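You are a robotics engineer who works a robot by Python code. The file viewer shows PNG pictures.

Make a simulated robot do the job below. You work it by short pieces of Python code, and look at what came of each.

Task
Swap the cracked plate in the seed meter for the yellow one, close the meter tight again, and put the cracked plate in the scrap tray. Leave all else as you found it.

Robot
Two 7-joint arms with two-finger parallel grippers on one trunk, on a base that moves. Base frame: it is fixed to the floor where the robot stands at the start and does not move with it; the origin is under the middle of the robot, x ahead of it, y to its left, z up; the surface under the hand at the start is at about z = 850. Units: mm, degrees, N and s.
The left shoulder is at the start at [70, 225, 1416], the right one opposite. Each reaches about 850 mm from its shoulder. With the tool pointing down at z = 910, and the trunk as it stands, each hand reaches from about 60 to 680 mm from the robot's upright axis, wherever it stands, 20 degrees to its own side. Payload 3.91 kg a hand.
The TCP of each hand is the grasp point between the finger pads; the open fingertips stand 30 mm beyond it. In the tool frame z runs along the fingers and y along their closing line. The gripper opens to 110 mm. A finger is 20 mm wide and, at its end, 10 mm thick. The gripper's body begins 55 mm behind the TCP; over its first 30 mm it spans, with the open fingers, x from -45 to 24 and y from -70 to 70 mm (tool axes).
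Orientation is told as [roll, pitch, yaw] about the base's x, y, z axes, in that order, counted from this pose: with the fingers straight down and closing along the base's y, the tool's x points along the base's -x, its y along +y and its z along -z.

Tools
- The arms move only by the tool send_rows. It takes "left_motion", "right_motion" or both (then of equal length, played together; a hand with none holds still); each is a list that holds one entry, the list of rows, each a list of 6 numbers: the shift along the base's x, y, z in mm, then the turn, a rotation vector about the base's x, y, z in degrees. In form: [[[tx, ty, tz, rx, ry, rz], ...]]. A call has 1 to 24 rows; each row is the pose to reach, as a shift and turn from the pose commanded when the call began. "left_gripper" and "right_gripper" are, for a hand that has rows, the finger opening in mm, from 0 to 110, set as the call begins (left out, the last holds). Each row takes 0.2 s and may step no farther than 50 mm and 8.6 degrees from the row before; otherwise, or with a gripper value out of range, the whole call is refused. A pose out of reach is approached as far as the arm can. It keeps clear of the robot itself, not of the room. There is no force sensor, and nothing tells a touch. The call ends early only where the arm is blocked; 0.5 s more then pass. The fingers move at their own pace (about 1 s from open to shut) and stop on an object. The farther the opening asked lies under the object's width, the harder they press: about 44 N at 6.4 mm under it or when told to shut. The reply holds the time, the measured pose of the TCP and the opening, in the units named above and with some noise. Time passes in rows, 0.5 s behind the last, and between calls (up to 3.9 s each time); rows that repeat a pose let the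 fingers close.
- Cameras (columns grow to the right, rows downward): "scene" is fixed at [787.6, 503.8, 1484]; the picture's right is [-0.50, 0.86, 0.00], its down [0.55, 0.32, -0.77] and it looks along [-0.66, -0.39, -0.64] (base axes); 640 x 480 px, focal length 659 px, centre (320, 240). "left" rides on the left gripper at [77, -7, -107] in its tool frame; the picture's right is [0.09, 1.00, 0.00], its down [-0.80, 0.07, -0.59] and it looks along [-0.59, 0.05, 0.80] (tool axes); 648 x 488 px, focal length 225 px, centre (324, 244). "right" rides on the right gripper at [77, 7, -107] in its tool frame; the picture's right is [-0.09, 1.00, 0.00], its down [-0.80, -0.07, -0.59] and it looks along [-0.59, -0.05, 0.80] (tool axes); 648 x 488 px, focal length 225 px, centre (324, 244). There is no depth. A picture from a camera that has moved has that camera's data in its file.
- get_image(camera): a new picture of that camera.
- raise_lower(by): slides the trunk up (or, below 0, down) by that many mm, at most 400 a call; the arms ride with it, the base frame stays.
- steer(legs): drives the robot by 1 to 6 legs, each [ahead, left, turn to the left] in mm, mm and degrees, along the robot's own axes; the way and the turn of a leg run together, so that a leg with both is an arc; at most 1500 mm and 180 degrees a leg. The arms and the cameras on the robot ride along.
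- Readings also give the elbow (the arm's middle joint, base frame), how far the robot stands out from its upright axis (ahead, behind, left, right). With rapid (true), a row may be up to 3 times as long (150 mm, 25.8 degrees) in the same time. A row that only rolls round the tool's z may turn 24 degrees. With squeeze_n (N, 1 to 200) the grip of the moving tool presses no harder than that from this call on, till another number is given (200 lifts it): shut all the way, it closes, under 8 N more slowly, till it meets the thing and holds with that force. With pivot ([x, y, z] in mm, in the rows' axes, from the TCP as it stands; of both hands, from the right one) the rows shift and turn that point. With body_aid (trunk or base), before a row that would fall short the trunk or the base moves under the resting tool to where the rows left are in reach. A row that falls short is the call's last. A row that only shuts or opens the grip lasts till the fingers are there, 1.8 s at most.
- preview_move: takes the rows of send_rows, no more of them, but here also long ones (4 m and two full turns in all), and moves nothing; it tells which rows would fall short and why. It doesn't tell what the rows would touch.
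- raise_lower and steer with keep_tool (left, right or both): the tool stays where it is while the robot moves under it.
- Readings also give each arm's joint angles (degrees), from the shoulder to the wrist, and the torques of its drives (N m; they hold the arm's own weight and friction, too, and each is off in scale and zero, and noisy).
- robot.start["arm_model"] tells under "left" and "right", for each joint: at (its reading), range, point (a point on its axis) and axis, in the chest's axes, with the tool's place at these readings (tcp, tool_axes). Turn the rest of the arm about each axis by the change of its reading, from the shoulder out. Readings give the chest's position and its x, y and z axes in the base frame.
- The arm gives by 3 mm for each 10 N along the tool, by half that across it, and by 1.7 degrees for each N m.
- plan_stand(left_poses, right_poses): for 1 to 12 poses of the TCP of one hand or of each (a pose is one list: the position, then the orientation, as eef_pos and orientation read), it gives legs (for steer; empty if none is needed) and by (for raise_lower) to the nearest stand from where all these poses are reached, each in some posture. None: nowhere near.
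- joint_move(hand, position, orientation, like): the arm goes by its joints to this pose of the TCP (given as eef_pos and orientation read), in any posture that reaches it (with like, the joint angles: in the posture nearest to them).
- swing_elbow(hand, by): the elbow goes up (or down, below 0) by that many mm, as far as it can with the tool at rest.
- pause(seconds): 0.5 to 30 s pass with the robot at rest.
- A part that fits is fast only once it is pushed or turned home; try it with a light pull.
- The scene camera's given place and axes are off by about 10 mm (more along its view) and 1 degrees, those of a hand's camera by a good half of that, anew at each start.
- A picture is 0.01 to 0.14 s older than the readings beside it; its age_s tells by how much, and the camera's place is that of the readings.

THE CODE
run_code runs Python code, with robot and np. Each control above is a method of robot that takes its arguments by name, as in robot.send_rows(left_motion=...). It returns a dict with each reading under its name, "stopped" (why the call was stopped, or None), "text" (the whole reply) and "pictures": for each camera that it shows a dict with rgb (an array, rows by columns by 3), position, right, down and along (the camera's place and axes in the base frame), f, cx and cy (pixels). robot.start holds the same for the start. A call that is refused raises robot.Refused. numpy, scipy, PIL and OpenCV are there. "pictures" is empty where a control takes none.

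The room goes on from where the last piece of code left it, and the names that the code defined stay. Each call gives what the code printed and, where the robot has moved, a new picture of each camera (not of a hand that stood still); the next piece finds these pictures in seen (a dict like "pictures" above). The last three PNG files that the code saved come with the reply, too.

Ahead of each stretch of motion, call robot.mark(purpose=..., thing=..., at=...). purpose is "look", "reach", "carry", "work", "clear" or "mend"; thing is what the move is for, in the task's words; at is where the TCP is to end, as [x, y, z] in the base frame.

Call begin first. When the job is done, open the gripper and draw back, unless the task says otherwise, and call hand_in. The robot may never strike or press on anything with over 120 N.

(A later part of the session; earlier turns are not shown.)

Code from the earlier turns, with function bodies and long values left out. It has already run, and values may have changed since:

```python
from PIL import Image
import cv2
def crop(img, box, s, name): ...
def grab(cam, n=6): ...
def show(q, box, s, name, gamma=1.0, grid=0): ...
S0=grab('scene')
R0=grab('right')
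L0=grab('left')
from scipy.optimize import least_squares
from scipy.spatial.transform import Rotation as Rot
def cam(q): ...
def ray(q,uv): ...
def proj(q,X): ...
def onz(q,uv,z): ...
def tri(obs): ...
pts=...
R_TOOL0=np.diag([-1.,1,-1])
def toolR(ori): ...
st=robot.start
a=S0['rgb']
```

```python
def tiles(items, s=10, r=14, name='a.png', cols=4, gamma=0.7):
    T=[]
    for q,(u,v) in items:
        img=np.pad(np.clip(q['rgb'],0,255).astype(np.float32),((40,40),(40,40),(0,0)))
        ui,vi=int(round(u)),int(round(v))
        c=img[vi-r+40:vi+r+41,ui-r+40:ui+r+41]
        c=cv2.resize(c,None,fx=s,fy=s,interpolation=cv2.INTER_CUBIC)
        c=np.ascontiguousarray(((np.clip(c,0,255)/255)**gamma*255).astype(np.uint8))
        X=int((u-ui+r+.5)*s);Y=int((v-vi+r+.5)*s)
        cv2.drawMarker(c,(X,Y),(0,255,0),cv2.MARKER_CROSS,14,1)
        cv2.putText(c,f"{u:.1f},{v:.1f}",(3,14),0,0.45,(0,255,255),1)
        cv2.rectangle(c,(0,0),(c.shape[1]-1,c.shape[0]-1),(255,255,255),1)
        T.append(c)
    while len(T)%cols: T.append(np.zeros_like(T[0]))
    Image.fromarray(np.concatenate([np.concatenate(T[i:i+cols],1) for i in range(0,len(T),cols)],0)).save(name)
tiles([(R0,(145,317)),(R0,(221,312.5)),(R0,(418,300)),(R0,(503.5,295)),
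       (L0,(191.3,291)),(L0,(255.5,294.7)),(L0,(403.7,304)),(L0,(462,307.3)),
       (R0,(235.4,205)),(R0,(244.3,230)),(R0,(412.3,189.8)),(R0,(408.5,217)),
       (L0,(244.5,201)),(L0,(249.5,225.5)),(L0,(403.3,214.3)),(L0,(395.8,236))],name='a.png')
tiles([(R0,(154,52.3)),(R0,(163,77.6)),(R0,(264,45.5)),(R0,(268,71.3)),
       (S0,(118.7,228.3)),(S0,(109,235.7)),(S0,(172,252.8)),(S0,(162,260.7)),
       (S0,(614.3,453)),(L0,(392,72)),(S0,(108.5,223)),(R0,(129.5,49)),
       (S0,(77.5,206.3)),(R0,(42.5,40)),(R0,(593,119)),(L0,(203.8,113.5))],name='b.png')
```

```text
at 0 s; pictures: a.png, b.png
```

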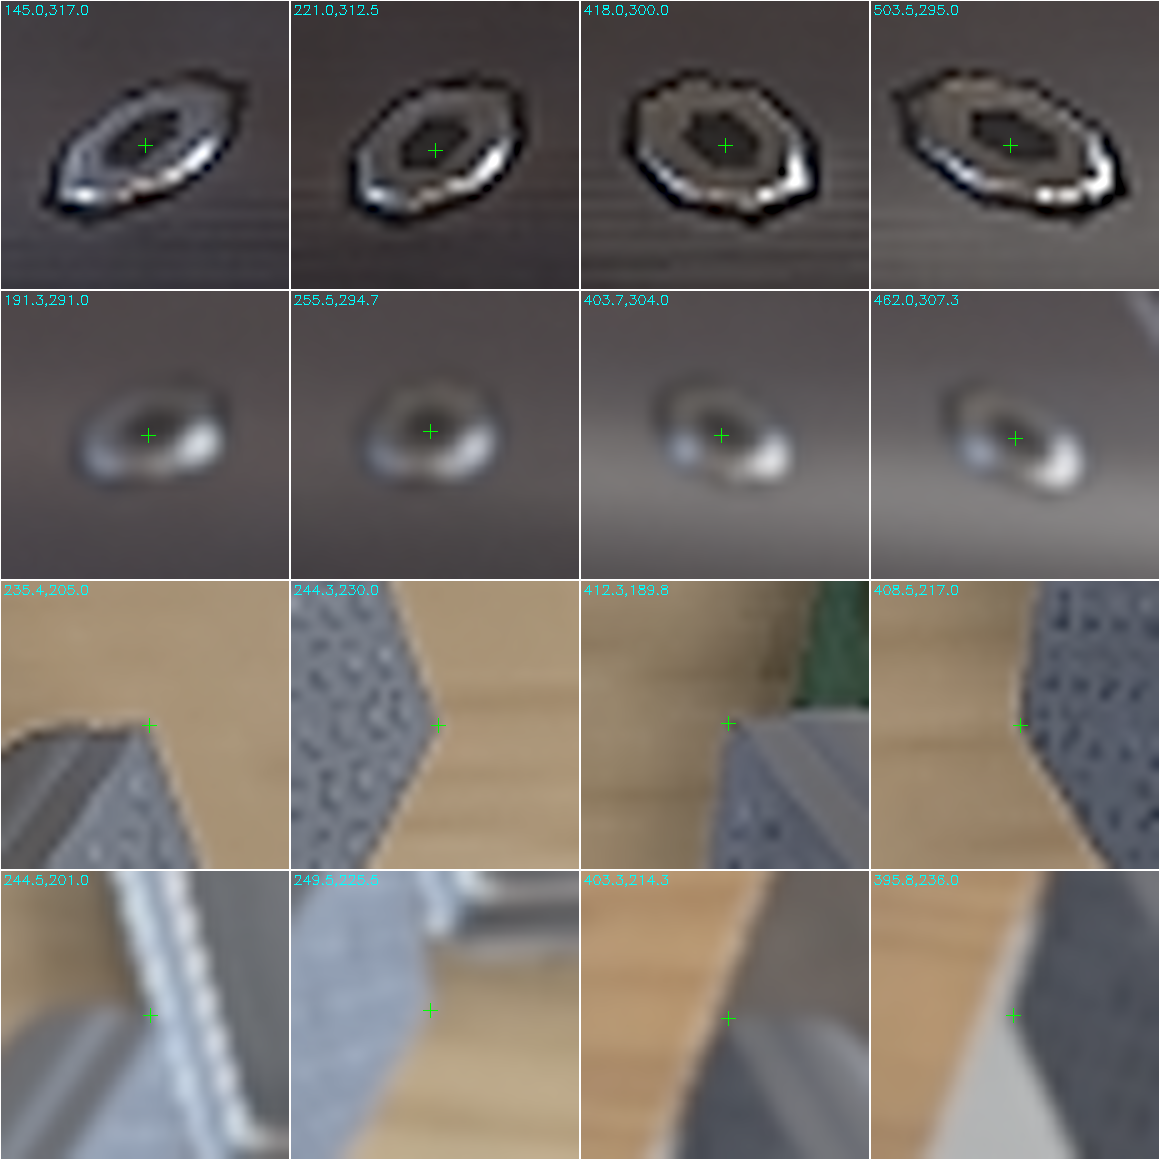

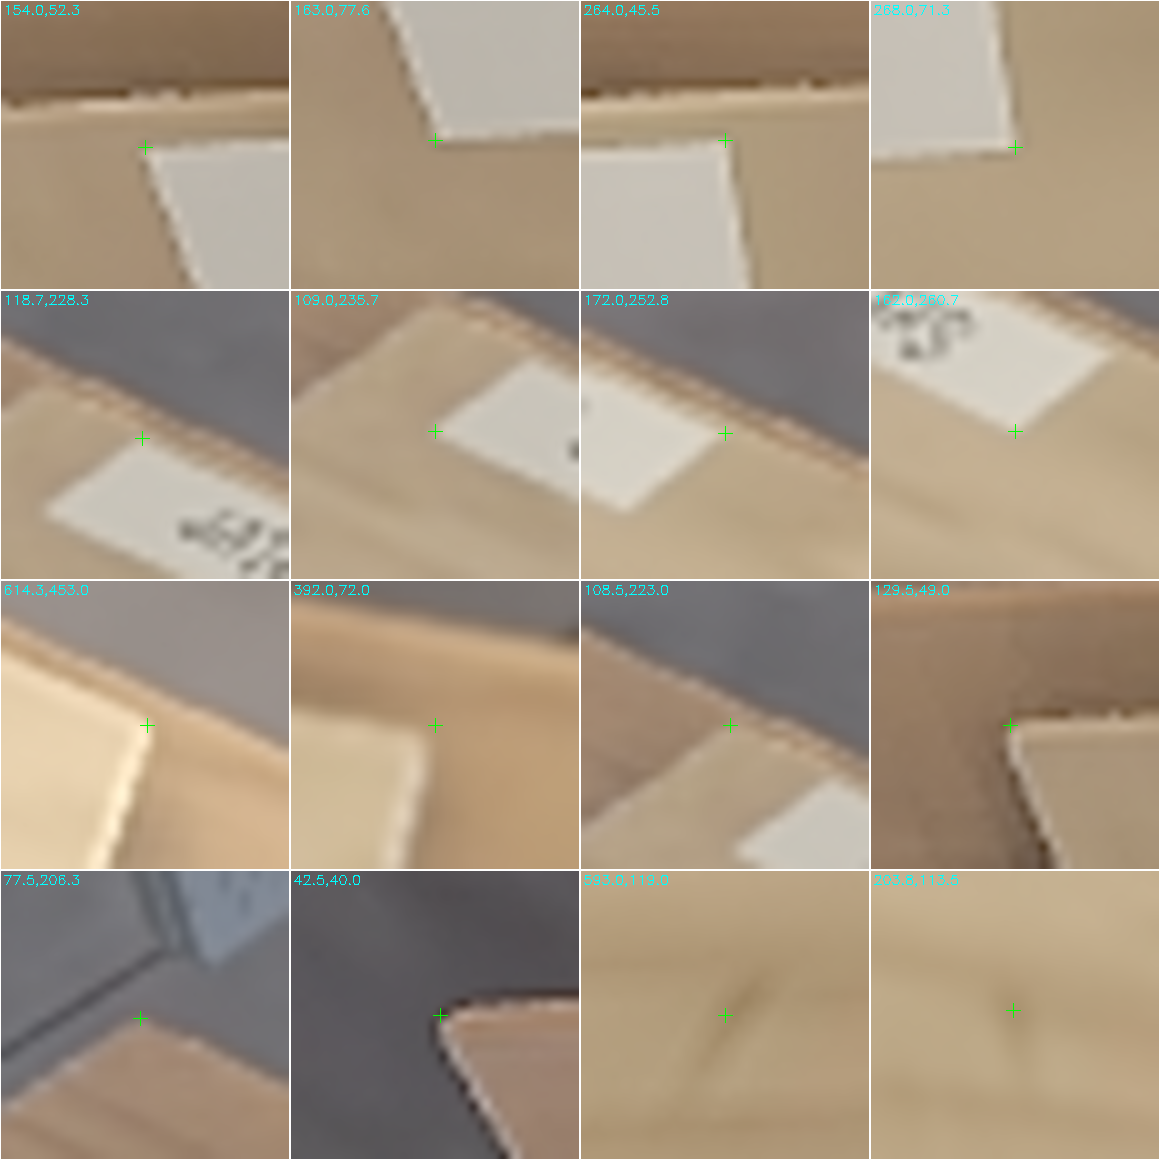

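```python
def orthon(M):
    U,_,V=np.linalg.svd(M); return U@V
MOUNT={'right':(np.array([77.,7,-107]),orthon(np.array([[-0.088,0.996,0],[-0.801,-0.071,-0.594],[-0.592,-0.052,0.804]]))),
       'left':(np.array([77.,-7,-107]),orthon(np.array([[0.088,0.996,0],[-0.801,0.071,-0.594],[-0.592,0.052,0.804]])))}
S0['cam']='scene';R0['cam']='right';L0['cam']='left'
def toolpose(q):
    p,R,_,_,_=cam(q); mp,mR=MOUNT[q['cam']]
    Rt=orthon(R).T@mR
    return p-Rt@mp,Rt
for q in (R0,L0):
    p,Rt=toolpose(q); print(p,Rot.from_matrix(Rt@R_TOOL0).as_euler('xyz',degrees=True))
CAL={k:np.zeros(8) for k in ('scene','right','left')}   # dp(cam axes), drot(deg), df, k1
def camc(q,cal=None,dv=None):
    c=(cal or CAL)[q['cam']]
    p,R,f,cx,cy=cam(q); R=orthon(R)
    if dv is not None:
        p=p+dv[:3]; R=R@Rot.from_rotvec(dv[3:],degrees=True).as_matrix().T
    return p+R.T@c[:3], Rot.from_rotvec(c[3:6],degrees=True).as_matrix().T@R, f*(1+c[6]),cx,cy,c[7]
def pj(q,X,cal=None,dv=None):
    p,R,f,cx,cy,k=camc(q,cal,dv); v=(np.asarray(X,float)-p)@R.T
    x=v[...,0]/v[...,2];y=v[...,1]/v[...,2]; d=1+k*(x*x+y*y)
    return np.stack([f*x*d+cx-.5,f*y*d+cy-.5],-1)
def rayc(q,uv):
    p,R,f,cx,cy,k=camc(q); xd=np.array([(uv[0]+.5-cx)/f,(uv[1]+.5-cy)/f]); x=xd.copy()
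    for i in range(10): x=xd/(1+k*(x@x))
    d=R.T@np.array([x[0],x[1],1]); return p,d/np.linalg.norm(d)
def oz(q,uv,z):
    p,d=rayc(q,uv); return p+d*(z-p[2])/d[2]
def tric(obs):
    A=np.zeros((3,3));b=np.zeros(3)
    for q,uv in obs:
        p,d=rayc(q,uv);M=np.eye(3)-np.outer(d,d);A+=M;b+=M@p
    X=np.linalg.solve(A,b)
    X=least_squares(lambda X:np.concatenate([pj(q,X)-uv for q,uv in obs]),X).x
    return X,[np.round(pj(q,X)-uv,1).tolist() for q,uv in obs]
LM={
'knob':[(S0,(245.3,334.7)),(R0,(518.8,190.3)),(L0,(80.3,149.5))],
'yhub':[(S0,(113.2,316.6)),(R0,(312.2,190.1))],
'labelc1':[(S0,(324.3,363.0)),(R0,(556.5,107.3)),(L0,(153,95))],
'labelc2':[(S0,(319.6,369.5)),(R0,(550,119)),(L0,(155,105.6))],
'hole1':[(S0,(278.7,346.7)),(R0,(531.3,157.8))],
'b1':[(R0,(154,52.3)),(S0,(118.7,228.3))],
'b2':[(R0,(163,77.6)),(S0,(109,235.7))],
'b3':[(R0,(264,45.5)),(S0,(172,252.8))],
'b4':[(R0,(268,71.3)),(S0,(162,260.7))],
'b5':[(S0,(614.8,453)),(L0,(391.5,72.3))],
'b6':[(S0,(108.5,223)),(R0,(129.5,49))],
'tab':[(S0,(77.5,206.3)),(R0,(42.5,40))],
'b7':[(R0,(594,118)),(L0,(203.8,113.3))],
}
TOOLOBS=[ # view, hand view giving the tool pose, point name, uv
 (R0,R0,'s0',(144.6,316.4)),(R0,R0,'s1',(221,311.9)),(R0,R0,'s2',(417.7,299.3)),(R0,R0,'s3',(503.6,294.1)),
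 (L0,L0,'s0',(191.3,290.4)),(L0,L0,'s1',(255.5,294.3)),(L0,L0,'s2',(403.6,303.5)),(L0,L0,'s3',(461.9,307.0)),
 (R0,R0,'f-+',(235.4,205)),(R0,R0,'f--',(244.3,230)),(R0,R0,'f++',(412.3,189.8)),(R0,R0,'f+-',(408.5,217)),
 (L0,L0,'f-+',(244.5,201)),(L0,L0,'f--',(249.8,225)),(L0,L0,'f++',(403.3,214.3)),(L0,L0,'f+-',(395.8,236)),
 (S0,R0,'f-+',(96,193)),(S0,R0,'f--',(85,201)),(S0,L0,'f-+',(492.5,301)),(S0,L0,'f--',(484,316.7)),
]
def toolpt(n,g):
    if n[0]=='s':
        i=int(n[1]); return np.array([g[0],[-g[2],-g[3],g[3],g[2]][i],g[1]])
    return np.array([g[4]*(1 if n[2]=='+' else -1),g[5]*(1 if n[1]=='+' else -1),g[6]])
G0=np.array([20,-62,45,25,10,55,30.]); GS=np.array([10,10,20,20,0.5,0.5,0.7])
def BA(fsig=0.003,ksig=0.001,verbose=True,extra=None):
    global G,LMX,ZB
    names=list(LM); views=[]
    for o in LM.values():
        for q,_ in o:
            if q['cam']!='scene' and not any(q is v for v in views): views.append(q)
    vi={id(v):i for i,v in enumerate(views)}
    x0=np.concatenate([CAL['scene'],CAL['right'],CAL['left'],G0,[850],np.zeros(6*len(views))]+[tric(LM[n])[0] for n in names])
    o=32+6*len(views)
    def res(x):
        cal={'scene':x[:8],'right':x[8:16],'left':x[16:24]}; g=x[24:31]; zb=x[31]
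        dv=x[32:o].reshape(-1,6); r=[]
        for i,n in enumerate(names):
            X=x[o+3*i:o+3*i+3]
            for q,uv in LM[n]: r.append((pj(q,X,cal,dv[vi[id(q)]] if id(q) in vi else None)-uv)/0.5)
            if n[0]=='b' and n[1:].isdigit(): r.append([(X[2]-zb)/0.5])
        for q,h,n,uv in TOOLOBS:
            p,Rt=toolpose(h); r.append((pj(q,p+Rt@toolpt(n,g),cal)-uv)/(0.5 if q is h else 1.0))
        r.append(x[:8]/[10,10,15,1,1,1,fsig,ksig])
        for k in (8,16): r.append(x[k:k+8]/[6,6,10,.7,.7,.7,fsig,ksig])
        r.append((g-G0)/GS); r.append((dv/[.5,.5,.5,.1,.1,.1]).ravel())
        return np.concatenate(r)
    s=least_squares(res,x0,loss='soft_l1',f_scale=2)
    x=s.x; CAL.update(scene=x[:8],right=x[8:16],left=x[16:24]); G=x[24:31]; ZB=x[31]
    LMX={n:x[o+3*i:o+3*i+3] for i,n in enumerate(names)}
    if verbose:
        print('cost',s.cost,len(s.fun))
        for k in CAL: print(k,np.round(CAL[k],3).tolist())
        print(G,ZB)
        for n in names: print(n,LMX[n],[np.round(pj(q,LMX[n])-uv,1).tolist() for q,uv in LM[n]])
        print([(n,np.round(pj(q,toolpose(h)[0]+toolpose(h)[1]@toolpt(n,G))-uv,1).tolist()) for q,h,n,uv in TOOLOBS])
BA()
BA(0.05,0.05)
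```

```text
[ 374.06  -26.34 1050.25] [-0.08 -0.03  0.01]
[ 396.3   468.67 1123.29] [-0.01  0.   -0.01]
cost 22.38681629143091 148
scene [-5.965, -4.336, 7.436, 0.061, -1.131, 1.155, 0.001, 0.0]
right [-1.301, 1.611, 10.286, -0.055, 0.348, 0.216, -0.001, -0.0]
left [0.745, -0.543, -7.535, 0.422, -0.398, -0.082, 0.001, 0.0]
[ 26.   -65.28  43.18  23.67   9.6   55.51  30.02] 857.227011453268
knob [410.46 163.85 942.  ] [[0.5, -0.3], [-0.1, -0.1], [0.3, 0.1]]
yhub [420.92 -44.67 873.54] [[0.2, 0.0], [-0.1, -0.0]]
labelc1 [351.86 228.15 869.42] [[0.5, 0.1], [0.0, -0.7], [-0.2, 0.6]]
labelc2 [363.34 227.42 869.32] [[-0.2, 0.1], [0.3, -0.3], [0.3, -0.3]]
hole1 [388.83 188.02 912.62] [[-1.8, 0.5], [0.7, -0.9]]
b1 [ 269.91 -185.04  857.33] [[-0.2, -0.4], [-0.3, 0.3]]
b2 [ 289.97 -186.27  857.26] [[0.0, -0.4], [-0.5, -0.0]]
b3 [274.37 -75.34 857.21] [[-0.1, -0.4], [-0.2, -0.0]]
b4 [294.57 -76.29 857.21] [[-0.2, -0.2], [0.1, -0.1]]
b5 [299.01 549.81 857.14] [[-0.0, -0.1], [0.2, 0.3]]
b6 [ 265.82 -208.33  857.08] [[0.7, -0.3], [-0.5, 0.2]]
tab [ 250.28 -296.95  846.8 ] [[0.2, 0.1], [-0.4, -0.0]]
b7 [369.07 288.02 857.36] [[0.1, -0.4], [0.3, -0.0]]
[('s0', [-0.1, 0.0]), ('s1', [0.1, -0.2]), ('s2', [-0.0, 0.1]), ('s3', [-0.0, -0.0]), ('s0', [0.2, -0.0]), ('s1', [-0.2, 0.0]), ('s2', [-0.1, 0.0]), ('s3', [0.2, 0.1]), ('f-+', [-0.1, -0.1]), ('f--', [-0.0, 0.1]), ('f++', [0.3, 0.1]), ('f+-', [-0.2, 0.2]), ('f-+', [1.2, 0.2]), ('f--', [-1.1, -0.1]), ('f++', [-0.3, -0.5]), ('f+-', [-0.1, 0.0]), ('f-+', [0.3, -0.4]), ('f--', [-0.4, -0.2]), ('f-+', [-0.1, 0.4]), ('f--', [0.4, -0.4])]
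cost 20.57353331813887 148
scene [-7.365, -2.641, 3.631, 0.236, -1.01, 1.08, 0.001, 0.026]
right [-1.083, 1.266, 13.399, -0.166, 0.294, 0.257, -0.018, -0.001]
left [0.513, -0.871, -4.74, 0.364, -0.331, -0.111, -0.01, 0.001]
[ 24.79 -63.32  43.33  23.75   9.54  55.23  29.99] 858.531775304335
knob [410.63 164.22 942.34] [[0.7, -0.2], [-0.1, 0.1], [-0.1, 0.0]]
yhub [420.5  -44.51 873.97] [[0.1, 0.0], [0.0, -0.0]]
labelc1 [351.85 228.58 870.15] [[0.5, 0.0], [0.1, -0.4], [-0.4, 0.5]]
labelc2 [363.3  227.86 870.08] [[-0.2, -0.0], [0.3, -0.0], [0.1, -0.4]]
hole1 [388.91 188.43 913.1 ] [[-1.7, 0.5], [0.7, -0.7]]
b1 [ 269.6  -184.2   858.64] [[0.1, -0.3], [-0.3, 0.3]]
b2 [ 289.49 -185.54  858.54] [[0.3, -0.4], [-0.5, -0.1]]
b3 [274.3  -74.81 858.52] [[0.2, -0.3], [-0.2, 0.0]]
b4 [294.34 -75.82 858.48] [[0.0, -0.1], [0.1, -0.1]]
b5 [298.75 549.01 858.51] [[0.0, -0.0], [-0.1, 0.0]]
b6 [ 265.46 -207.41  858.39] [[0.7, -0.3], [-0.1, 0.3]]
tab [ 249.64 -295.79  848.16] [[0.1, 0.0], [0.1, -0.0]]
b7 [368.88 288.26 858.63] [[0.2, -0.2], [0.0, -0.1]]
[('s0', [0.1, 0.0]), ('s1', [-0.0, -0.2]), ('s2', [-0.1, 0.2]), ('s3', [0.1, -0.0]), ('s0', [0.2, -0.0]), ('s1', [-0.2, 0.0]), ('s2', [-0.1, -0.0]), ('s3', [0.1, 0.1]), ('f-+', [-0.2, -0.0]), ('f--', [0.1, 0.1]), ('f++', [0.2, 0.0]), ('f+-', [-0.3, 0.1]), ('f-+', [1.0, 0.2]), ('f--', [-1.2, -0.1]), ('f++', [-0.1, -0.4]), ('f+-', [-0.0, 0.1]), ('f-+', [0.5, -0.0]), ('f--', [-0.2, 0.1]), ('f-+', [-0.3, 0.4]), ('f--', [0.3, -0.6])]
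at 0 s; pictures: none, as the robot has not moved
```

```python
del LM['hole1']
BA(verbose=False)
def circ(c,r,n=90,ax='z'):
    t=np.linspace(0,2*np.pi,n); c=np.asarray(c,float)
    if ax=='z': return c+r*np.stack([np.cos(t),np.sin(t),0*t],1)
    a=np.asarray(ax,float);a/=np.linalg.norm(a);u=np.cross(a,[0,0,1]);u/=np.linalg.norm(u);v=np.cross(a,u)
    return c+r*(np.cos(t)[:,None]*u+np.sin(t)[:,None]*v)
def over(q,box,s,curves,name,gamma=0.7,grid=10):
    show(q,box,s,name,gamma,grid); im=np.array(Image.open(name))
    cols=[(0,255,0),(0,255,255),(255,0,255),(255,255,0),(80,140,255),(255,255,255)]
    for i,C in enumerate(curves):
        uv=(pj(q,np.atleast_2d(C))-[box[0],box[1]]+.5)*s
        for u in uv:
            if np.all(np.abs(u)<1e4): cv2.circle(im,(int(u[0]),int(u[1])),1,cols[i%6],-1)
    Image.fromarray(im).save(name)
def fitcirc(obs,c0,r0,fix=None):
    def res(x):
        c=x[:3].copy()
        r=[]
        for q,pts in obs:
            C=pj(q,circ(c,x[3],720))
            for uv in pts:
                d=np.linalg.norm(C-uv,axis=1); i=np.argmin(d); j=(i+1)%719
                t=C[j]-C[i-1 if i>0 else 718]; n=np.array([-t[1],t[0]])/np.linalg.norm(t); r.append((np.array(uv)-C[i])@n)
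        if fix:
            for k,v in fix.items(): r.append((x[k]-v)*10)
        return np.array(r)
    s=least_squares(res,np.r_[c0,r0],diff_step=1e-4); return s.x,np.round(s.fun,1)
def px(box,s,pts): return [(box[0]+u/s-.5,box[1]+v/s-.5) for u,v in pts]
sb=(190,290);rb=(415,110)
inner=fitcirc([(S0,px(sb,8,[(490,132),(783,350),(400,632),(113,420),(700,540),(250,602),(700,215)])),
               (R0,px(rb,6,[(790,181),(953,330),(500,714),(324,580),(560,250),(800,580),(400,400)]))],[410,164,940],48)
print('inner top',inner)
outer=fitcirc([(S0,px(sb,8,[(490,113),(87,400),(400,660),(720,200),(250,185)])),
               (R0,px(rb,6,[(982,310),(500,733),(800,600),(900,175),(303,580)]))],[410,164,940],52)
print('outer top',outer)
kn=fitcirc([(S0,px(sb,8,[(460,276),(335,375),(430,452),(565,360),(520,425)])),
               (R0,px(rb,6,[(675,394),(739,440),(580,574),(521,520),(680,535)]))],[410,164,942],15)
print('knob top',kn)
bot=fitcirc([(S0,px(sb,8,[(420,838),(250,795),(640,788),(760,690)])),
               (R0,px(rb,6,[(204,470),(300,260),(440,150),(560,107)]))],[410,164,900],52)
print('ring bottom',bot)
gb=fitcirc([(S0,px(sb,8,[(470,985),(250,915),(700,925),(820,780)])),
               (R0,px(rb,6,[(137,460),(200,230),(380,97)]))],[410,164,870],52)
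print('green bottom',gb)
yb=(270,140)
yp=fitcirc([(R0,px(yb,10,[(430,118),(90,440),(440,772),(772,450),(190,205),(680,670)])),
            (S0,px((60,280),4,[(260,75),(368,150),(78,215),(180,283)]))],[420,-44,861],45)
print('yellow plate',yp)
yh=fitcirc([(R0,px(yb,10,[(430,397),(314,500),(430,613),(542,505)])),
            (S0,px((60,280),4,[(220,114),(264,142),(167,157),(210,184)]))],[420,-44,873],15)
print('yellow hub',yh)
```

```text
inner top (array([410.96, 164.41, 939.56,  45.63]), array([ 0.4, -0.1, -0.7,  0.6,  0.8, -0.1, -1.5,  0.5,  0.5,  0.1,  0.3,
        0.3, -0.7, -1. ]))
outer top (array([411.06, 164.45, 939.49,  49.44]), array([ 0.5,  0.4, -0.3, -1.4, -0.4,  0.5,  0.4, -0.7,  0.4, -0.1]))
knob top (array([411.02, 164.16, 941.82,  15.8 ]), array([ 0.2, -0.3,  0.1,  0.2, -0.1, -0.3,  0.1, -0. ,  0.3, -0.1]))
ring bottom (array([410.54, 163.75, 902.2 ,  49.71]), array([ 0.3,  0.6, -0.1, -0.6, -0.7, -0.1,  0.2,  0.3]))
green bottom (array([410.58, 164.21, 867.85,  49.35]), array([-0.4, -0.3,  0.6, -0.1,  0.4,  0.1, -0.3]))
yellow plate (array([421.28, -44.38, 861.6 ,  45.62]), array([-0.1, -0.1,  0.2,  0. ,  0.1, -0.2, -0.1,  0.2,  0.1, -0.2]))
yellow hub (array([421.11, -44.38, 873.66,  15.04]), array([-0.2, -0.2, -0.1, -0.2,  0.3,  0.2,  0.1,  0.2]))
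at 0 s; pictures: none, as the robot has not moved
```

```python
C=np.array([410.8,164.2])
cv=[circ([*C,939.5],49.5),circ([*C,939.5],45.6),circ([*C,942],15.8),circ([*C,902],49.5),circ([*C,868],49.5),circ([*C,926],15.8)]
over(S0,(190,290,310,420),8,cv,'a.png')
over(R0,(415,110,590,240),6,cv,'b.png')
show(R0,(415,150,460,200),20,'c.png',0.7,5)
# button: where its stem meets the body
for uv in [(446,173.8),(431,173.5)]:
    p,d=rayc(R0,uv)
    for z in (875,880,885,890):
        X=oz(R0,uv,z); print(uv,X,np.linalg.norm(X[:2]-C),np.degrees(np.arctan2(*(X[:2]-C)[::-1])))
for n,q,uv in [('c1',S0,(176,393)),('c2',S0,(263,443)),('c3',S0,(326,365.5)),('c4',R0,(438,110.5)),('c3',R0,(557,106))]:
    print(n,oz(q,uv,869))
for uv in [(231.5,146),(316,141),(320,216.5),(250.5,218)]: print('tray',oz(L0,uv,878))
print(tric([(S0,(381,430)),(L0,(232,146))]),tric([(S0,(500,467)),(L0,(315.5,141))]))
```

```text
(446, 173.8) [413.93 123.29 875.  ] 41.02489386850634 -85.6248419743636
(446, 173.8) [411.94 120.66 880.  ] 43.55070796089914 -88.50063233578626
(446, 173.8) [409.95 118.03 885.  ] 46.174084224922986 -91.0554973884836
(446, 173.8) [407.96 115.4  890.  ] 48.87931655891359 -93.33168666090371
(431, 173.5) [411.87 104.64 875.  ] 59.565994926213925 -88.96592358581664
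(431, 173.5) [409.92 102.35 880.  ] 61.85323952653564 -90.81305035519122
(431, 173.5) [407.97 100.06 885.  ] 64.20015153671966 -92.52680473260548
(431, 173.5) [406.02  97.77 890.  ] 66.60042345047118 -94.11837248764652
c1 [472.29 101.13 869.  ]
c2 [477.36 224.97 869.  ]
c3 [354.32 231.19 869.  ]
c4 [344.44 101.42 869.  ]
c3 [351.46 228.22 869.  ]
tray [406.29 329.04 878.  ]
tray [388.41 454.74 878.  ]
tray [514.26 470.23 878.  ]
tray [528.58 344.48 878.  ]
(array([406.57, 329.14, 876.74]), [[0.1, 0.1], [-0.1, 0.0]]) (array([388.32, 452.88, 879.18]), [[0.5, 0.2], [-0.8, -0.0]])
at 0 s; pictures: a.png, b.png, c.png
```

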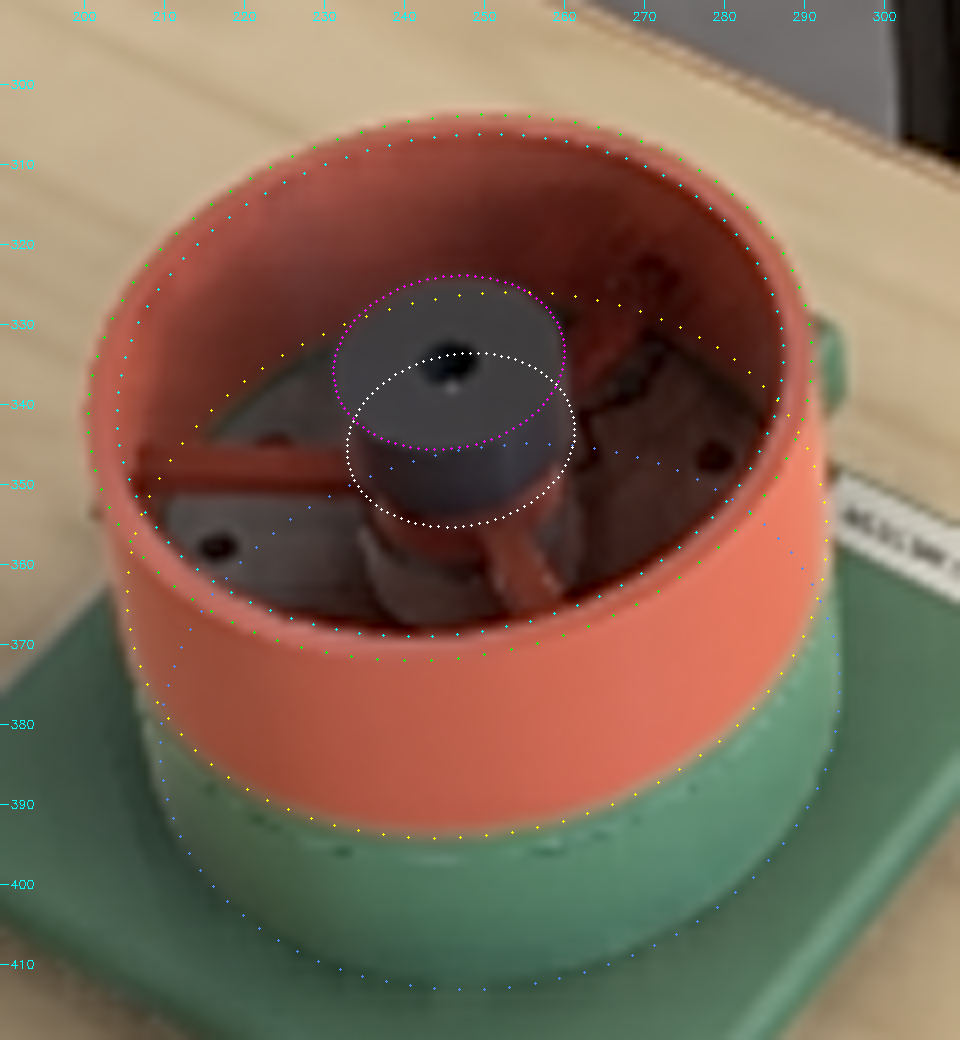

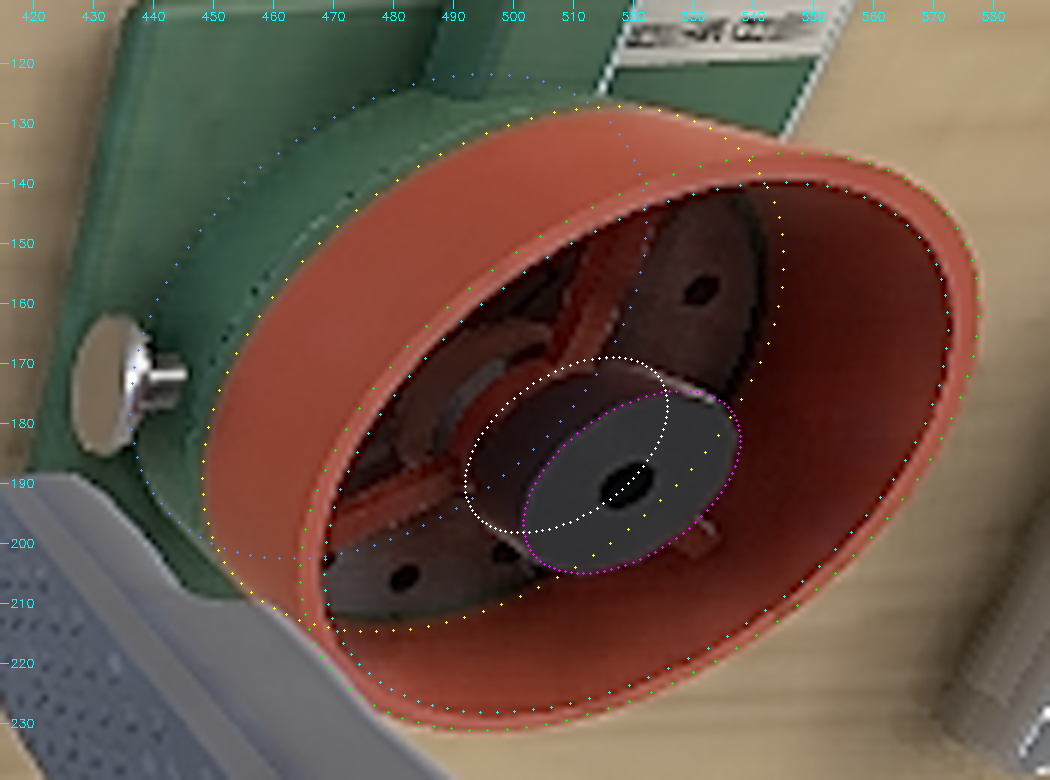

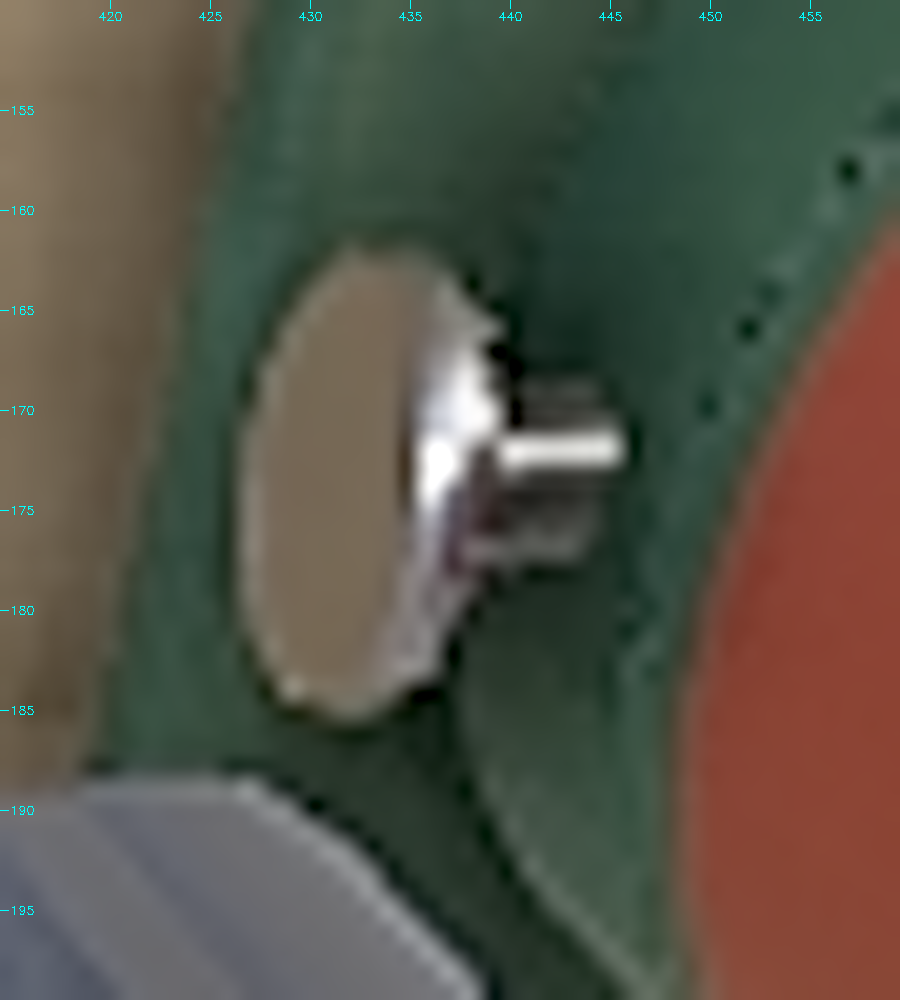

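```python
AM=robot.start['arm_model']
def fk(h,j,st_=None,allp=False):
    m=AM[h]; R=np.eye(3); t=np.zeros(3); P=[]
    for i in range(7):
        a=np.array(m['axis'][i]);a=a/np.linalg.norm(a); p=np.array(m['point'][i])
        P.append(R@p+t)
        Ri=Rot.from_rotvec(a*np.radians(j[i]-m['at'][i])).as_matrix()
        t=t+R@(p-Ri@p); R=R@Ri
    s=st_ or robot.start
    cp=np.array(s['chest position']); cR=np.array(s['chest axes']).T
    T=cp+cR@(R@np.array(m['tcp'])+t); TR=cR@R@np.array(m['tool_axes']).T
    if allp: return T,TR,[cp+cR@p for p in P]
    return T,TR
print(fk('left',st['left_joint angles'])[0],fk('right',st['right_joint angles'])[0])
def ik(h,p,R,j0,s=None,w=0.02):
    rg=np.array(AM[h]['range'])
    def res(j):
        T,TR=fk(h,j,s); return np.r_[T-p,Rot.from_matrix(orthon(TR@R.T)).as_rotvec()*200,w*(j-j0)]
    r=least_squares(res,np.clip(j0,rg[:,0]+.1,rg[:,1]-.1),bounds=(rg[:,0],rg[:,1])); return r.x,np.abs(r.fun[:6]).max()
def Rz(a): return Rot.from_euler('z',a,degrees=True).as_matrix()
def Rx(a): return Rot.from_euler('x',a,degrees=True).as_matrix()
j=np.array(st['left_joint angles'])
for f in np.linspace(0,1,11)[1:]:
    j,e=ik('left',np.array([396,469,1123])*(1-f)+f*np.array([411,164,960]),R_TOOL0,j)
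print(j,e,fk('left',j,allp=True)[2][3])
RB=Rz(-2.5)@Rx(60)@Rz(-90)@R_TOOL0
print(RB, Rot.from_matrix(RB@R_TOOL0).as_rotvec(degrees=True))
j=np.array(st['right_joint angles']); rv=Rot.from_matrix(RB@R_TOOL0).as_rotvec()
for f in np.linspace(0,1,11)[1:]:
    j,e=ik('right',np.array([374,-26,1050])*(1-f)+f*np.array([407,69,896]),Rot.from_rotvec(rv*f).as_matrix()@R_TOOL0,j); print(j,e)
print(fk('right',j,allp=True)[2])
r=robot.preview_move(left_motion=[[[15,-305,-110,0,0,0],[15,-305,-163,0,0,0]]]); print(r)
r=robot.preview_move(right_motion=[[[33,95,-154,*np.degrees(rv)]]]); print(r)
```

```text
[ 394.97  465.91 1125.07] [ 372.09  -27.81 1052.25]
[-66.   147.    23.74 115.78 -25.49  -1.53 159.7 ] 47.032650002006335 [ 311.73  381.15 1502.92]
[[ 0.02  1.    0.04]
 [ 0.5  -0.04  0.87]
 [ 0.87  0.   -0.5 ]] [ 48.    45.95 -83.13]
[  -0.43   -4.57  -29.98  108.54    6.44 -111.69   32.39] 0.0007657070705600555
[  -1.97   -9.79  -25.12  104.73    9.92 -109.74   32.64] 0.0009587703133864673
[  -3.18  -15.31  -19.69  100.96   13.13 -107.48   32.61] 0.0011252419589395548
[  -3.88  -21.12  -13.52   97.19   16.02 -104.94   32.3 ] 0.001319269376966136
[  -0.49  -23.    -13.26   90.56   44.3  -103.95   13.98] 0.024304091770561708
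[   8.69  -23.    -12.37   76.71   84.   -108.41  -15.17] 0.9152564764016233
[  10.42  -23.     -8.37   73.06   84.   -112.95  -10.88] 12.927062638054622
[  11.32  -23.     -5.15   70.71   84.   -115.     -6.09] 27.13423455240202
[  11.91  -23.     -2.71   69.15   84.   -115.     -0.4 ] 43.60919173292449
[ 65.12 -23.   147.    53.54  71.94 -27.46 -57.95] 8.601977911228001
[array([  70.4 , -155.4 , 1415.65]), array([  70.45, -225.4 , 1415.62]), array([ 145.66, -190.3 , 1380.77]), array([ 317.82, -118.3 , 1282.44]), array([ 438.01, -154.81, 1025.76]), array([ 409.  , -103.73,  979.13]), array([409.64, -54.98, 953.66])]
{'stopped': None, 'text': 'left hand would fall short: row 1, 2 (row 1: joint 1, 2 at its end (1 is at the shoulder); short by 50.0 mm and 0.0 degrees; another posture of the arm reaches the last pose; with body_aid the robot looks for a place from which the rows are in reach)', 'left hand would fall short': 'row 1, 2 (row 1: joint 1, 2 at its end (1 is at the shoulder); short by 50.0 mm and 0.0 degrees; another posture of the arm reaches the last pose; with body_aid the robot looks for a place from which the rows are in reach)', 'pictures': {}}
{'stopped': None, 'text': "right hand would fall short: row 1 (row 1: the arm would meet the robot's body; short by 149.0 mm and 86.0 degrees; another posture of the arm reaches the last pose; with body_aid the robot looks for a place from which the rows are in reach)", 'right hand would fall short': "row 1 (row 1: the arm would meet the robot's body; short by 149.0 mm and 86.0 degrees; another posture of the arm reaches the last pose; with body_aid the robot looks for a place from which the rows are in reach)", 'pictures': {}}
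at 0 s; pictures: scene
```

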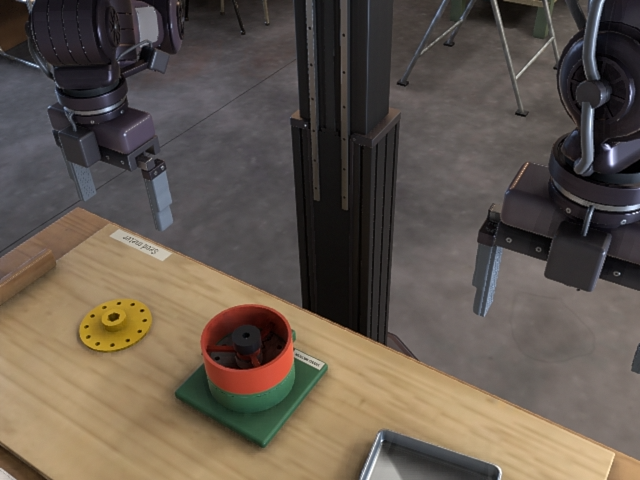

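```python
rng=np.random.default_rng(0)
def stz(dz,dx=0,dy=0):
    s=dict(robot.start); s['chest position']=list(np.array(robot.start['chest position'])+[dx,dy,dz]); return s
def sols(h,p,R,s=None,n=40,free7=False):
    rg=np.array(AM[h]['range']); out=[]
    for i in range(n):
        j0=rng.uniform(rg[:,0],rg[:,1])
        def res(j):
            T,TR=fk(h,j,s)
            e=(TR[:,2]-R[:,2])*200 if free7 else Rot.from_matrix(orthon(TR@R.T)).as_rotvec()*200
            return np.r_[T-p,e,0.003*(j-j0)]
        r=least_squares(res,j0,bounds=(rg[:,0],rg[:,1]),max_nfev=60)
        if np.abs(r.fun[:6]).max()<0.5:
            m=np.minimum(r.x-rg[:,0],rg[:,1]-r.x)[:6].min()
            out.append((m,r.x,fk(h,r.x,s,True)[2][3]))
    out.sort(key=lambda o:o[1][2]); return out
import time;t=time.time()
for dz in (0,-120):
    print('dz',dz,'left')
    for m,j,e in sols('left',np.array([411,164,959]),R_TOOL0,stz(dz),30): print(round(m),np.round(j),np.round(e))
    print('right')
    for m,j,e in sols('right',np.array([407,74,896]),RB,stz(dz),30): print(round(m),np.round(j),np.round(e))
print(time.time()-t)
```

```text
dz 0 left
11 [  94.   29. -136.  102.  -46.   -4.  160.] [ 340.  357. 1422.]
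14 [  92.   31. -133.  102.  -49.   -6.  158.] [ 337.  364. 1413.]
14 [ 67.  41. -97.  98. -70. -20. 145.] [ 290.  406. 1318.]
4 [ 51.  41. -75.  96. -80. -30. 139.] [ 260.  405. 1267.]
0 [ 45.  39. -67.  95. -84. -34. 137.] [ 248.  399. 1247.]
15 [  -1.    8.  -24.  102.   42. -100.  -18.] [  81.  260. 1117.]
16 [ -6.   1. -10. 105.   0. -99.  10.] [  58.  227. 1115.]
16 [ -6.  -4.  -1. 104. -28. -99.  29.] [  61.  202. 1116.]
right
16 [  62.   18. -131.   73.   17.   17. -117.] [ 319. -305. 1266.]
22 [  59.   20. -125.   73.   12.   18. -122.] [ 310. -314. 1257.]
25 [  58.   21. -122.   73.    9.   18. -124.] [ 306. -318. 1253.]
32 [  54.   23. -115.   73.    3.   19. -130.] [ 294. -327. 1242.]
36 [  52.   24. -111.   73.   -0.   19. -132.] [ 288. -330. 1236.]
46 [  29.   23.  -69.   70.  -34.   12. -163.] [ 214. -326. 1171.]
27 [ 13.  10. -33.  65. -57.  -7. 172.] [ 155. -267. 1130.]
27 [ 13.  10. -33.  65. -57.  -7. 172.] [ 155. -267. 1130.]
27 [ 13.  10. -33.  65. -57.  -7. 172.] [ 155. -267. 1130.]
27 [ 13.  10. -33.  65. -57.  -7. 172.] [ 155. -267. 1130.]
27 [ 13.  10. -33.  65. -57.  -7. 172.] [ 155. -267. 1130.]
27 [ 13.  10. -33.  65. -57.  -7. 172.] [ 155. -267. 1130.]
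27 [ 13.  10. -33.  65. -57.  -7. 172.] [ 155. -267. 1130.]
27 [ 13.  10. -33.  65. -57.  -7. 172.] [ 155. -267. 1130.]
8 [  6. -15.  13.  59. -72. -44. 143.] [ 121. -151. 1129.]
dz -120 left
10 [  93.   43. -108.  113.  -74.   -4.  159.] [ 302.  416. 1301.]
5 [  87.   44. -101.  112.  -79.   -7.  157.] [ 299.  420. 1282.]
0 [ 80.  45. -92. 111. -84. -10. 156.] [ 294.  422. 1256.]
0 [ 80.  45. -92. 111. -84. -10. 156.] [ 294.  422. 1256.]
0 [ 80.  45. -92. 111. -84. -10. 156.] [ 294.  422. 1256.]
0 [ 80.  45. -92. 111. -84. -10. 156.] [ 294.  422. 1256.]
0 [-66. 147.  45. 115. -54.   6. 166.] [ 312.  376. 1390.]
right
0 [  88.   17. -147.   96.   26.    7. -102.] [ 359. -305. 1270.]
15 [  80.   27. -132.   97.   12.    9. -112.] [ 339. -347. 1235.]
19 [  77.   29. -128.   97.    7.   10. -115.] [ 331. -356. 1224.]
23 [  75.   30. -124.   97.    4.   10. -117.] [ 325. -363. 1214.]
40 [  63.   35. -107.   97.   -9.   10. -127.] [ 296. -382. 1174.]
44 [  60.   36. -103.   97.  -12.    9. -129.] [ 289. -385. 1164.]
4.84935736656189
at 0 s; pictures: none, as the robot has not moved
```

```python
def rv_of(R1,R0): return Rot.from_matrix(orthon(R1@R0.T)).as_rotvec(degrees=True)
for tilt,yaw0 in ((45,0),(50,0),(45,20),(45,-20)):
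    RB=Rz(-2.5)@Rx(tilt)@Rz(yaw0)@R_TOOL0
    edge=np.array([408.3,109,890]); tcp=edge-RB@np.array([0,10,30.])
    j=np.array(st['right_joint angles']); rv=rv_of(RB,R_TOOL0)
    for f in np.linspace(0,1,11)[1:]:
        j,e=ik('right',np.array([374,-26,1050])*(1-f)+f*tcp,Rot.from_rotvec(rv*f,degrees=True).as_matrix()@R_TOOL0,j)
    print(tilt,yaw0,tcp,j,e,fk('right',j,allp=True)[2][3])
    print(robot.preview_move(right_motion=[[[*(tcp-[374,-26,1050]),*rv]]])['text'])
# right over the yellow plate and over the shaft
print(robot.preview_move(right_motion=[[[47,-18,-155,0,0,0],[47,-18,-50,0,0,0],[37,190,-50,0,0,30],[37,190,-120,0,0,30]]])['text'])
for p in ([411,164,1010],[411,164,959],[460,400,900],[460,400,1000],[421,-44,893],[421,-44,1000],[320,290,900],[330,330,1000]):
    print(p,ik('left',np.array(p,float),R_TOOL0,np.array([-6,1,-10,105,0,-99,10.])))
for p in ([411,164,1010],[411,164,935],[421,-44,893]):
    print(p,ik('right',np.array(p,float),R_TOOL0,np.array(st['right_joint angles'])))
```

```text
45 0 [407.07  80.74 904.14] [ -0.06 -22.34   8.25  73.08 -57.48 -62.82  47.91] 0.0011156236134999083 [  89.95 -114.08 1136.98]
right hand would fall short: row 1 (row 1: the arm would meet the robot's body; short by 133.0 mm and 33.0 degrees; another posture of the arm reaches the last pose; with body_aid the robot looks for a place from which the rows are in reach)
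50 0 [407.02  79.62 901.62] [  2.05 -19.46   9.39  68.81 -64.08 -56.07  52.31] 0.0012949360283300848 [ 100.36 -128.59 1132.52]
right hand would fall short: row 1 (row 1: the arm would meet the robot's body; short by 140.0 mm and 38.0 degrees; another posture of the arm reaches the last pose; with body_aid the robot looks for a place from which the rows are in reach)
45 20 [410.5   81.02 904.57] [  0.56 -22.58   8.7   72.52 -57.14 -63.12  27.41] 0.001450950110293136 [  92.95 -113.04 1137.62]
right hand would fall short: row 1 (row 1: the arm would meet the robot's body; short by 133.0 mm and 35.0 degrees; another posture of the arm reaches the last pose; with body_aid the robot looks for a place from which the rows are in reach)
45 -20 [403.67  81.32 904.57] [ -0.58 -21.54   7.02  73.64 -58.18 -61.97  69.55] 0.0010251949757957846 [  87.48 -117.59 1135.44]
right hand would fall short: row 1 (row 1: the arm would meet the robot's body; short by 136.0 mm and 37.0 degrees; another posture of the arm reaches the last pose; with body_aid the robot looks for a place from which the rows are in reach)
right hand would fall short: row 3, 4 (row 3: the arm would meet the robot's body; short by 115.0 mm and 16.0 degrees; the last pose is in reach with the trunk moved by -100.0 mm; with body_aid the robot looks for a place from which the rows are in reach)
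[411, 164, 1010] (array([  -4.6 ,    0.82,  -10.07,  111.51,    0.01, -106.82,   10.1 ]), np.float64(0.0008462241648885538))
[411, 164, 959] (array([ -6.21,   1.11, -10.05, 104.88,   0.03, -98.56,  10.09]), np.float64(6.420727581850117e-05))
[460, 400, 900] (array([  8.44,   4.64,  25.73,  78.32, -12.91, -87.86, -13.2 ]), np.float64(0.0093506792554211))
[460, 400, 1000] (array([   9.85,    3.12,   26.05,   93.51,   -6.49, -103.8 ,  -19.88]), np.float64(0.008733677911783828))
[421, -44, 893] (array([  9.45,  -8.39, -37.96,  73.57,  10.65, -86.09,  28.1 ]), np.float64(0.007507780135588171))
[421, -44, 1000] (array([  10.91,   -7.11,  -38.6 ,   90.19,    5.78, -103.18,   33.5 ]), np.float64(0.006926358264785569))
[320, 290, 900] (array([-22.39,  -5.94,  15.49, 109.66,  -8.87, -86.49,  -7.7 ]), np.float64(0.008051665081402294))
[330, 330, 1000] (array([ -16.56,   -7.52,   21.97,  121.84,   -2.34, -103.69,  -20.88]), np.float64(0.009011198941479528))
[411, 164, 1010] (array([ 19.65, -20.62, -46.91,  71.26,   6.64, -99.5 ,  43.69]), np.float64(0.006538357320806654))
[411, 164, 935] (array([ 18.87, -21.23, -46.02,  59.43,   6.95, -87.53,  42.72]), np.float64(0.00890765755366374))
[421, -44, 893] (array([  2.68,  -1.39, -27.33,  84.73,   0.  , -87.76,  27.37]), np.float64(0.003735343784228462))
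at 0 s; pictures: scene
```

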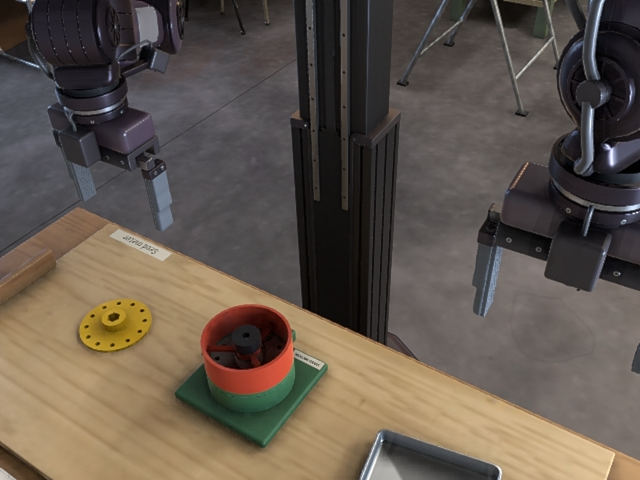

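```python
def Ry(a): return Rot.from_euler('y',a,degrees=True).as_matrix()
p0=np.array([374,-26.3,1050.3])
print(robot.preview_move(right_motion=[[[47,70,-50,0,0,0],[47,70,-160,0,0,0]]])['text'])
for a,e in ((50,40),(60,45),(60,35),(70,35),(70,45),(60,55),(55,50)):
    RB=Rz(a)@Ry(-(90-e))@R_TOOL0
    tcp=np.array([408.3,109,885])-RB@np.array([0,0,30.])
    j=np.array(st['right_joint angles']); rv=rv_of(RB,R_TOOL0)
    for f in np.linspace(0,1,11)[1:]:
        j,er=ik('right',p0*(1-f)+f*tcp,Rot.from_rotvec(rv*f,degrees=True).as_matrix()@R_TOOL0,j)
    print(a,e,RB[:,2],tcp,j,round(er,1),fk('right',j,allp=True)[2][3])
    print('   ',robot.preview_move(right_motion=[[[*(tcp-p0),*rv]]])['text'][:150])
```

```text
every row is in reach
50 40 [ 0.49  0.59 -0.64] [393.53  91.4  904.28] [ -0.4   15.36 -51.42  90.1   -4.53 -27.56  10.73] 0.0 [  80.86 -289.8  1122.09]
    every row is in reach
60 45 [ 0.35  0.61 -0.71] [397.69  90.63 906.21] [ -4.08   6.97 -35.52  88.58 -23.78 -35.64  -0.75] 0.0 [  65.4 -250.3 1116. ]
    every row is in reach
60 35 [ 0.41  0.71 -0.57] [396.01  87.72 902.21] [ -5.05  10.37 -36.31  86.31 -23.1  -20.13  -0.64] 0.0 [  60.36 -267.78 1118.1 ]
    every row is in reach
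70 35 [ 0.28  0.77 -0.57] [399.9   85.91 902.21] [ -5.26   0.98 -20.57  80.73 -42.78 -25.55 -12.86] 0.0 [  61.61 -223.55 1115.06]
    every row is in reach
70 45 [ 0.24  0.66 -0.71] [401.04  89.07 906.21] [ -4.94  -1.79 -21.71  84.15 -39.57 -40.37 -12.66] 0.0 [  63.14 -208.65 1115.48]
    every row is in reach
60 55 [ 0.29  0.5  -0.82] [399.7   94.1  909.57] [ -1.74   2.96 -35.82  88.41 -23.31 -50.12  -1.06] 0.0 [  77.53 -229.22 1115.04]
    every row is in reach
55 50 [ 0.37  0.53 -0.77] [397.24  93.2  907.98] [ -1.47   8.38 -42.01  90.04 -16.4  -42.23   4.88] 0.0 [  77.63 -255.91 1116.57]
    every row is in reach
at 0 s; pictures: scene
```

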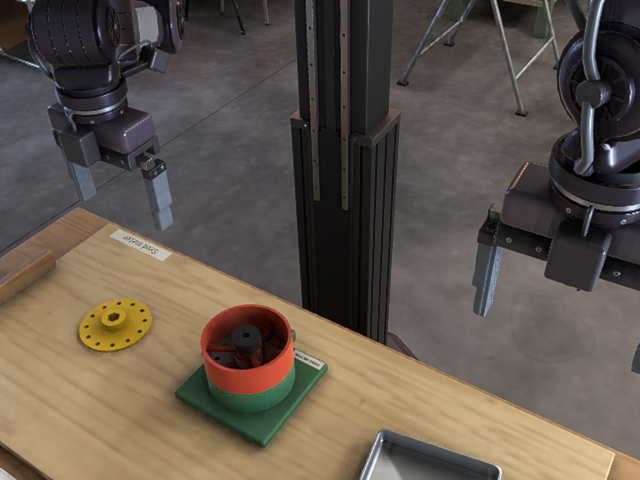

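```python
j0=np.array(st['left_joint angles'])
for yaw in (-165,):
    j1,e=ik('left',np.array([410.8,164.2,1030]),Rz(yaw)@R_TOOL0,np.array([-4,1,-10,112,0,-108,yaw+10.]))
    print(j1,e)
    for f in np.linspace(0,1,11):
        T,TR,P_=fk('left',j0*(1-f)+j1*f,allp=True); print(np.round(T),np.round(TR[:,2],2),np.round(P_[3]))
for a,e in ((80,45),(87.5,45),(87.5,38),(80,40)):
    RB=Rz(a)@Ry(-(90-e))@R_TOOL0
    tcp=np.array([408.3,109,881])-RB@np.array([0,0,30.]); rv=rv_of(RB,R_TOOL0)
    print(a,e,robot.preview_move(right_motion=[[[*(tcp-p0),*rv]]])['text'][:150])
```

```text
[  -3.59    0.67  -10.1   113.79    0.08 -110.12 -154.95] 0.0002289800795551855
[ 395.  466. 1125.] [ 0.  0. -1.] [ 129.  509. 1492.]
[ 418.  463. 1091.] [ 0.19 -0.   -0.98] [ 104.  522. 1443.]
[ 441.  454. 1064.] [ 0.35  0.02 -0.94] [  83.  524. 1392.]
[ 460.  442. 1045.] [ 0.48  0.07 -0.88] [  66.  515. 1339.]
[ 474.  426. 1030.] [ 0.55  0.14 -0.82] [  53.  496. 1288.]
[ 480.  405. 1019.] [ 0.57  0.22 -0.79] [  46.  468. 1240.]
[ 478.  378. 1010.] [ 0.52  0.29 -0.8 ] [  43.  430. 1198.]
[ 469.  341. 1003.] [ 0.43  0.31 -0.85] [  46.  386. 1163.]
[ 454.  292. 1001.] [ 0.31  0.28 -0.91] [  52.  335. 1137.]
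[ 434.  233. 1008.] [ 0.16  0.17 -0.97] [  60.  281. 1120.]
[ 411.  164. 1030.] [ 0. -0. -1.] [  71.  225. 1115.]
80 45 every row is in reach
87.5 45 every row is in reach
87.5 38 every row is in reach
80 40 every row is in reach
at 0 s; pictures: scene
```

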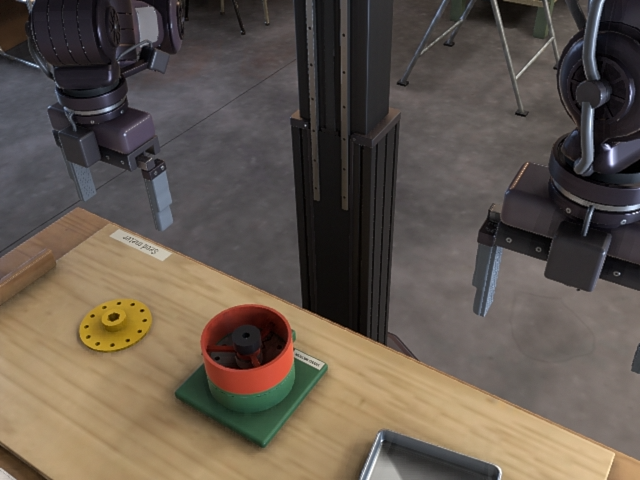

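```python
robot.mark(purpose="reach",thing="knob of the seed meter",at=[410.8,164.2,959])
r=robot.joint_move(hand='left',position=[410.8,164.2,1025],orientation=[0,0,-165],like=[-3.6,0.7,-10.1,113,0,-109.5,-155])
print(r['text'])
```

```text
time: 5.8
left_eef_pos: [413.4, 164.7, 1024.4]
left_orientation: [-0.1, -0.3, -165.2]
left_finger_gap: 109.9
left_joint angles: [-4.3, -1.1, -8.1, 113.3, -4.9, -109.4, -152.6]
left_joint torques: [5.44, -1.28, -0.78, 9.88, 0.05, 0.21, 0.0]
left_elbow: [69.2, 216.6, 1115.6]
right_eef_pos: [375.0, -26.1, 1050.7]
right_orientation: [-0.2, 0.1, 0.0]
right_finger_gap: 110.2
right_joint angles: [1.2, 0.6, -34.5, 113.0, 2.8, -113.6, 31.9]
right_joint torques: [7.94, -5.27, -0.38, 8.17, -0.08, -0.05, -0.03]
right_elbow: [93.5, -216.5, 1115.1]
trunk travel left (down, up): [-911.0, 29.0]
robot x, y, heading: [-2.4, -1.1, 0.1]
stands out: [513.0, 265.0, 282.0, 290.0]
chest position: [3.5, 0.8, 1416.8]
chest axes: [[1.0, 0.0, -0.0026], [0.0, 1.0, -0.0004], [0.0026, 0.0004, 1.0]]
at 6 s; pictures: scene, left
```

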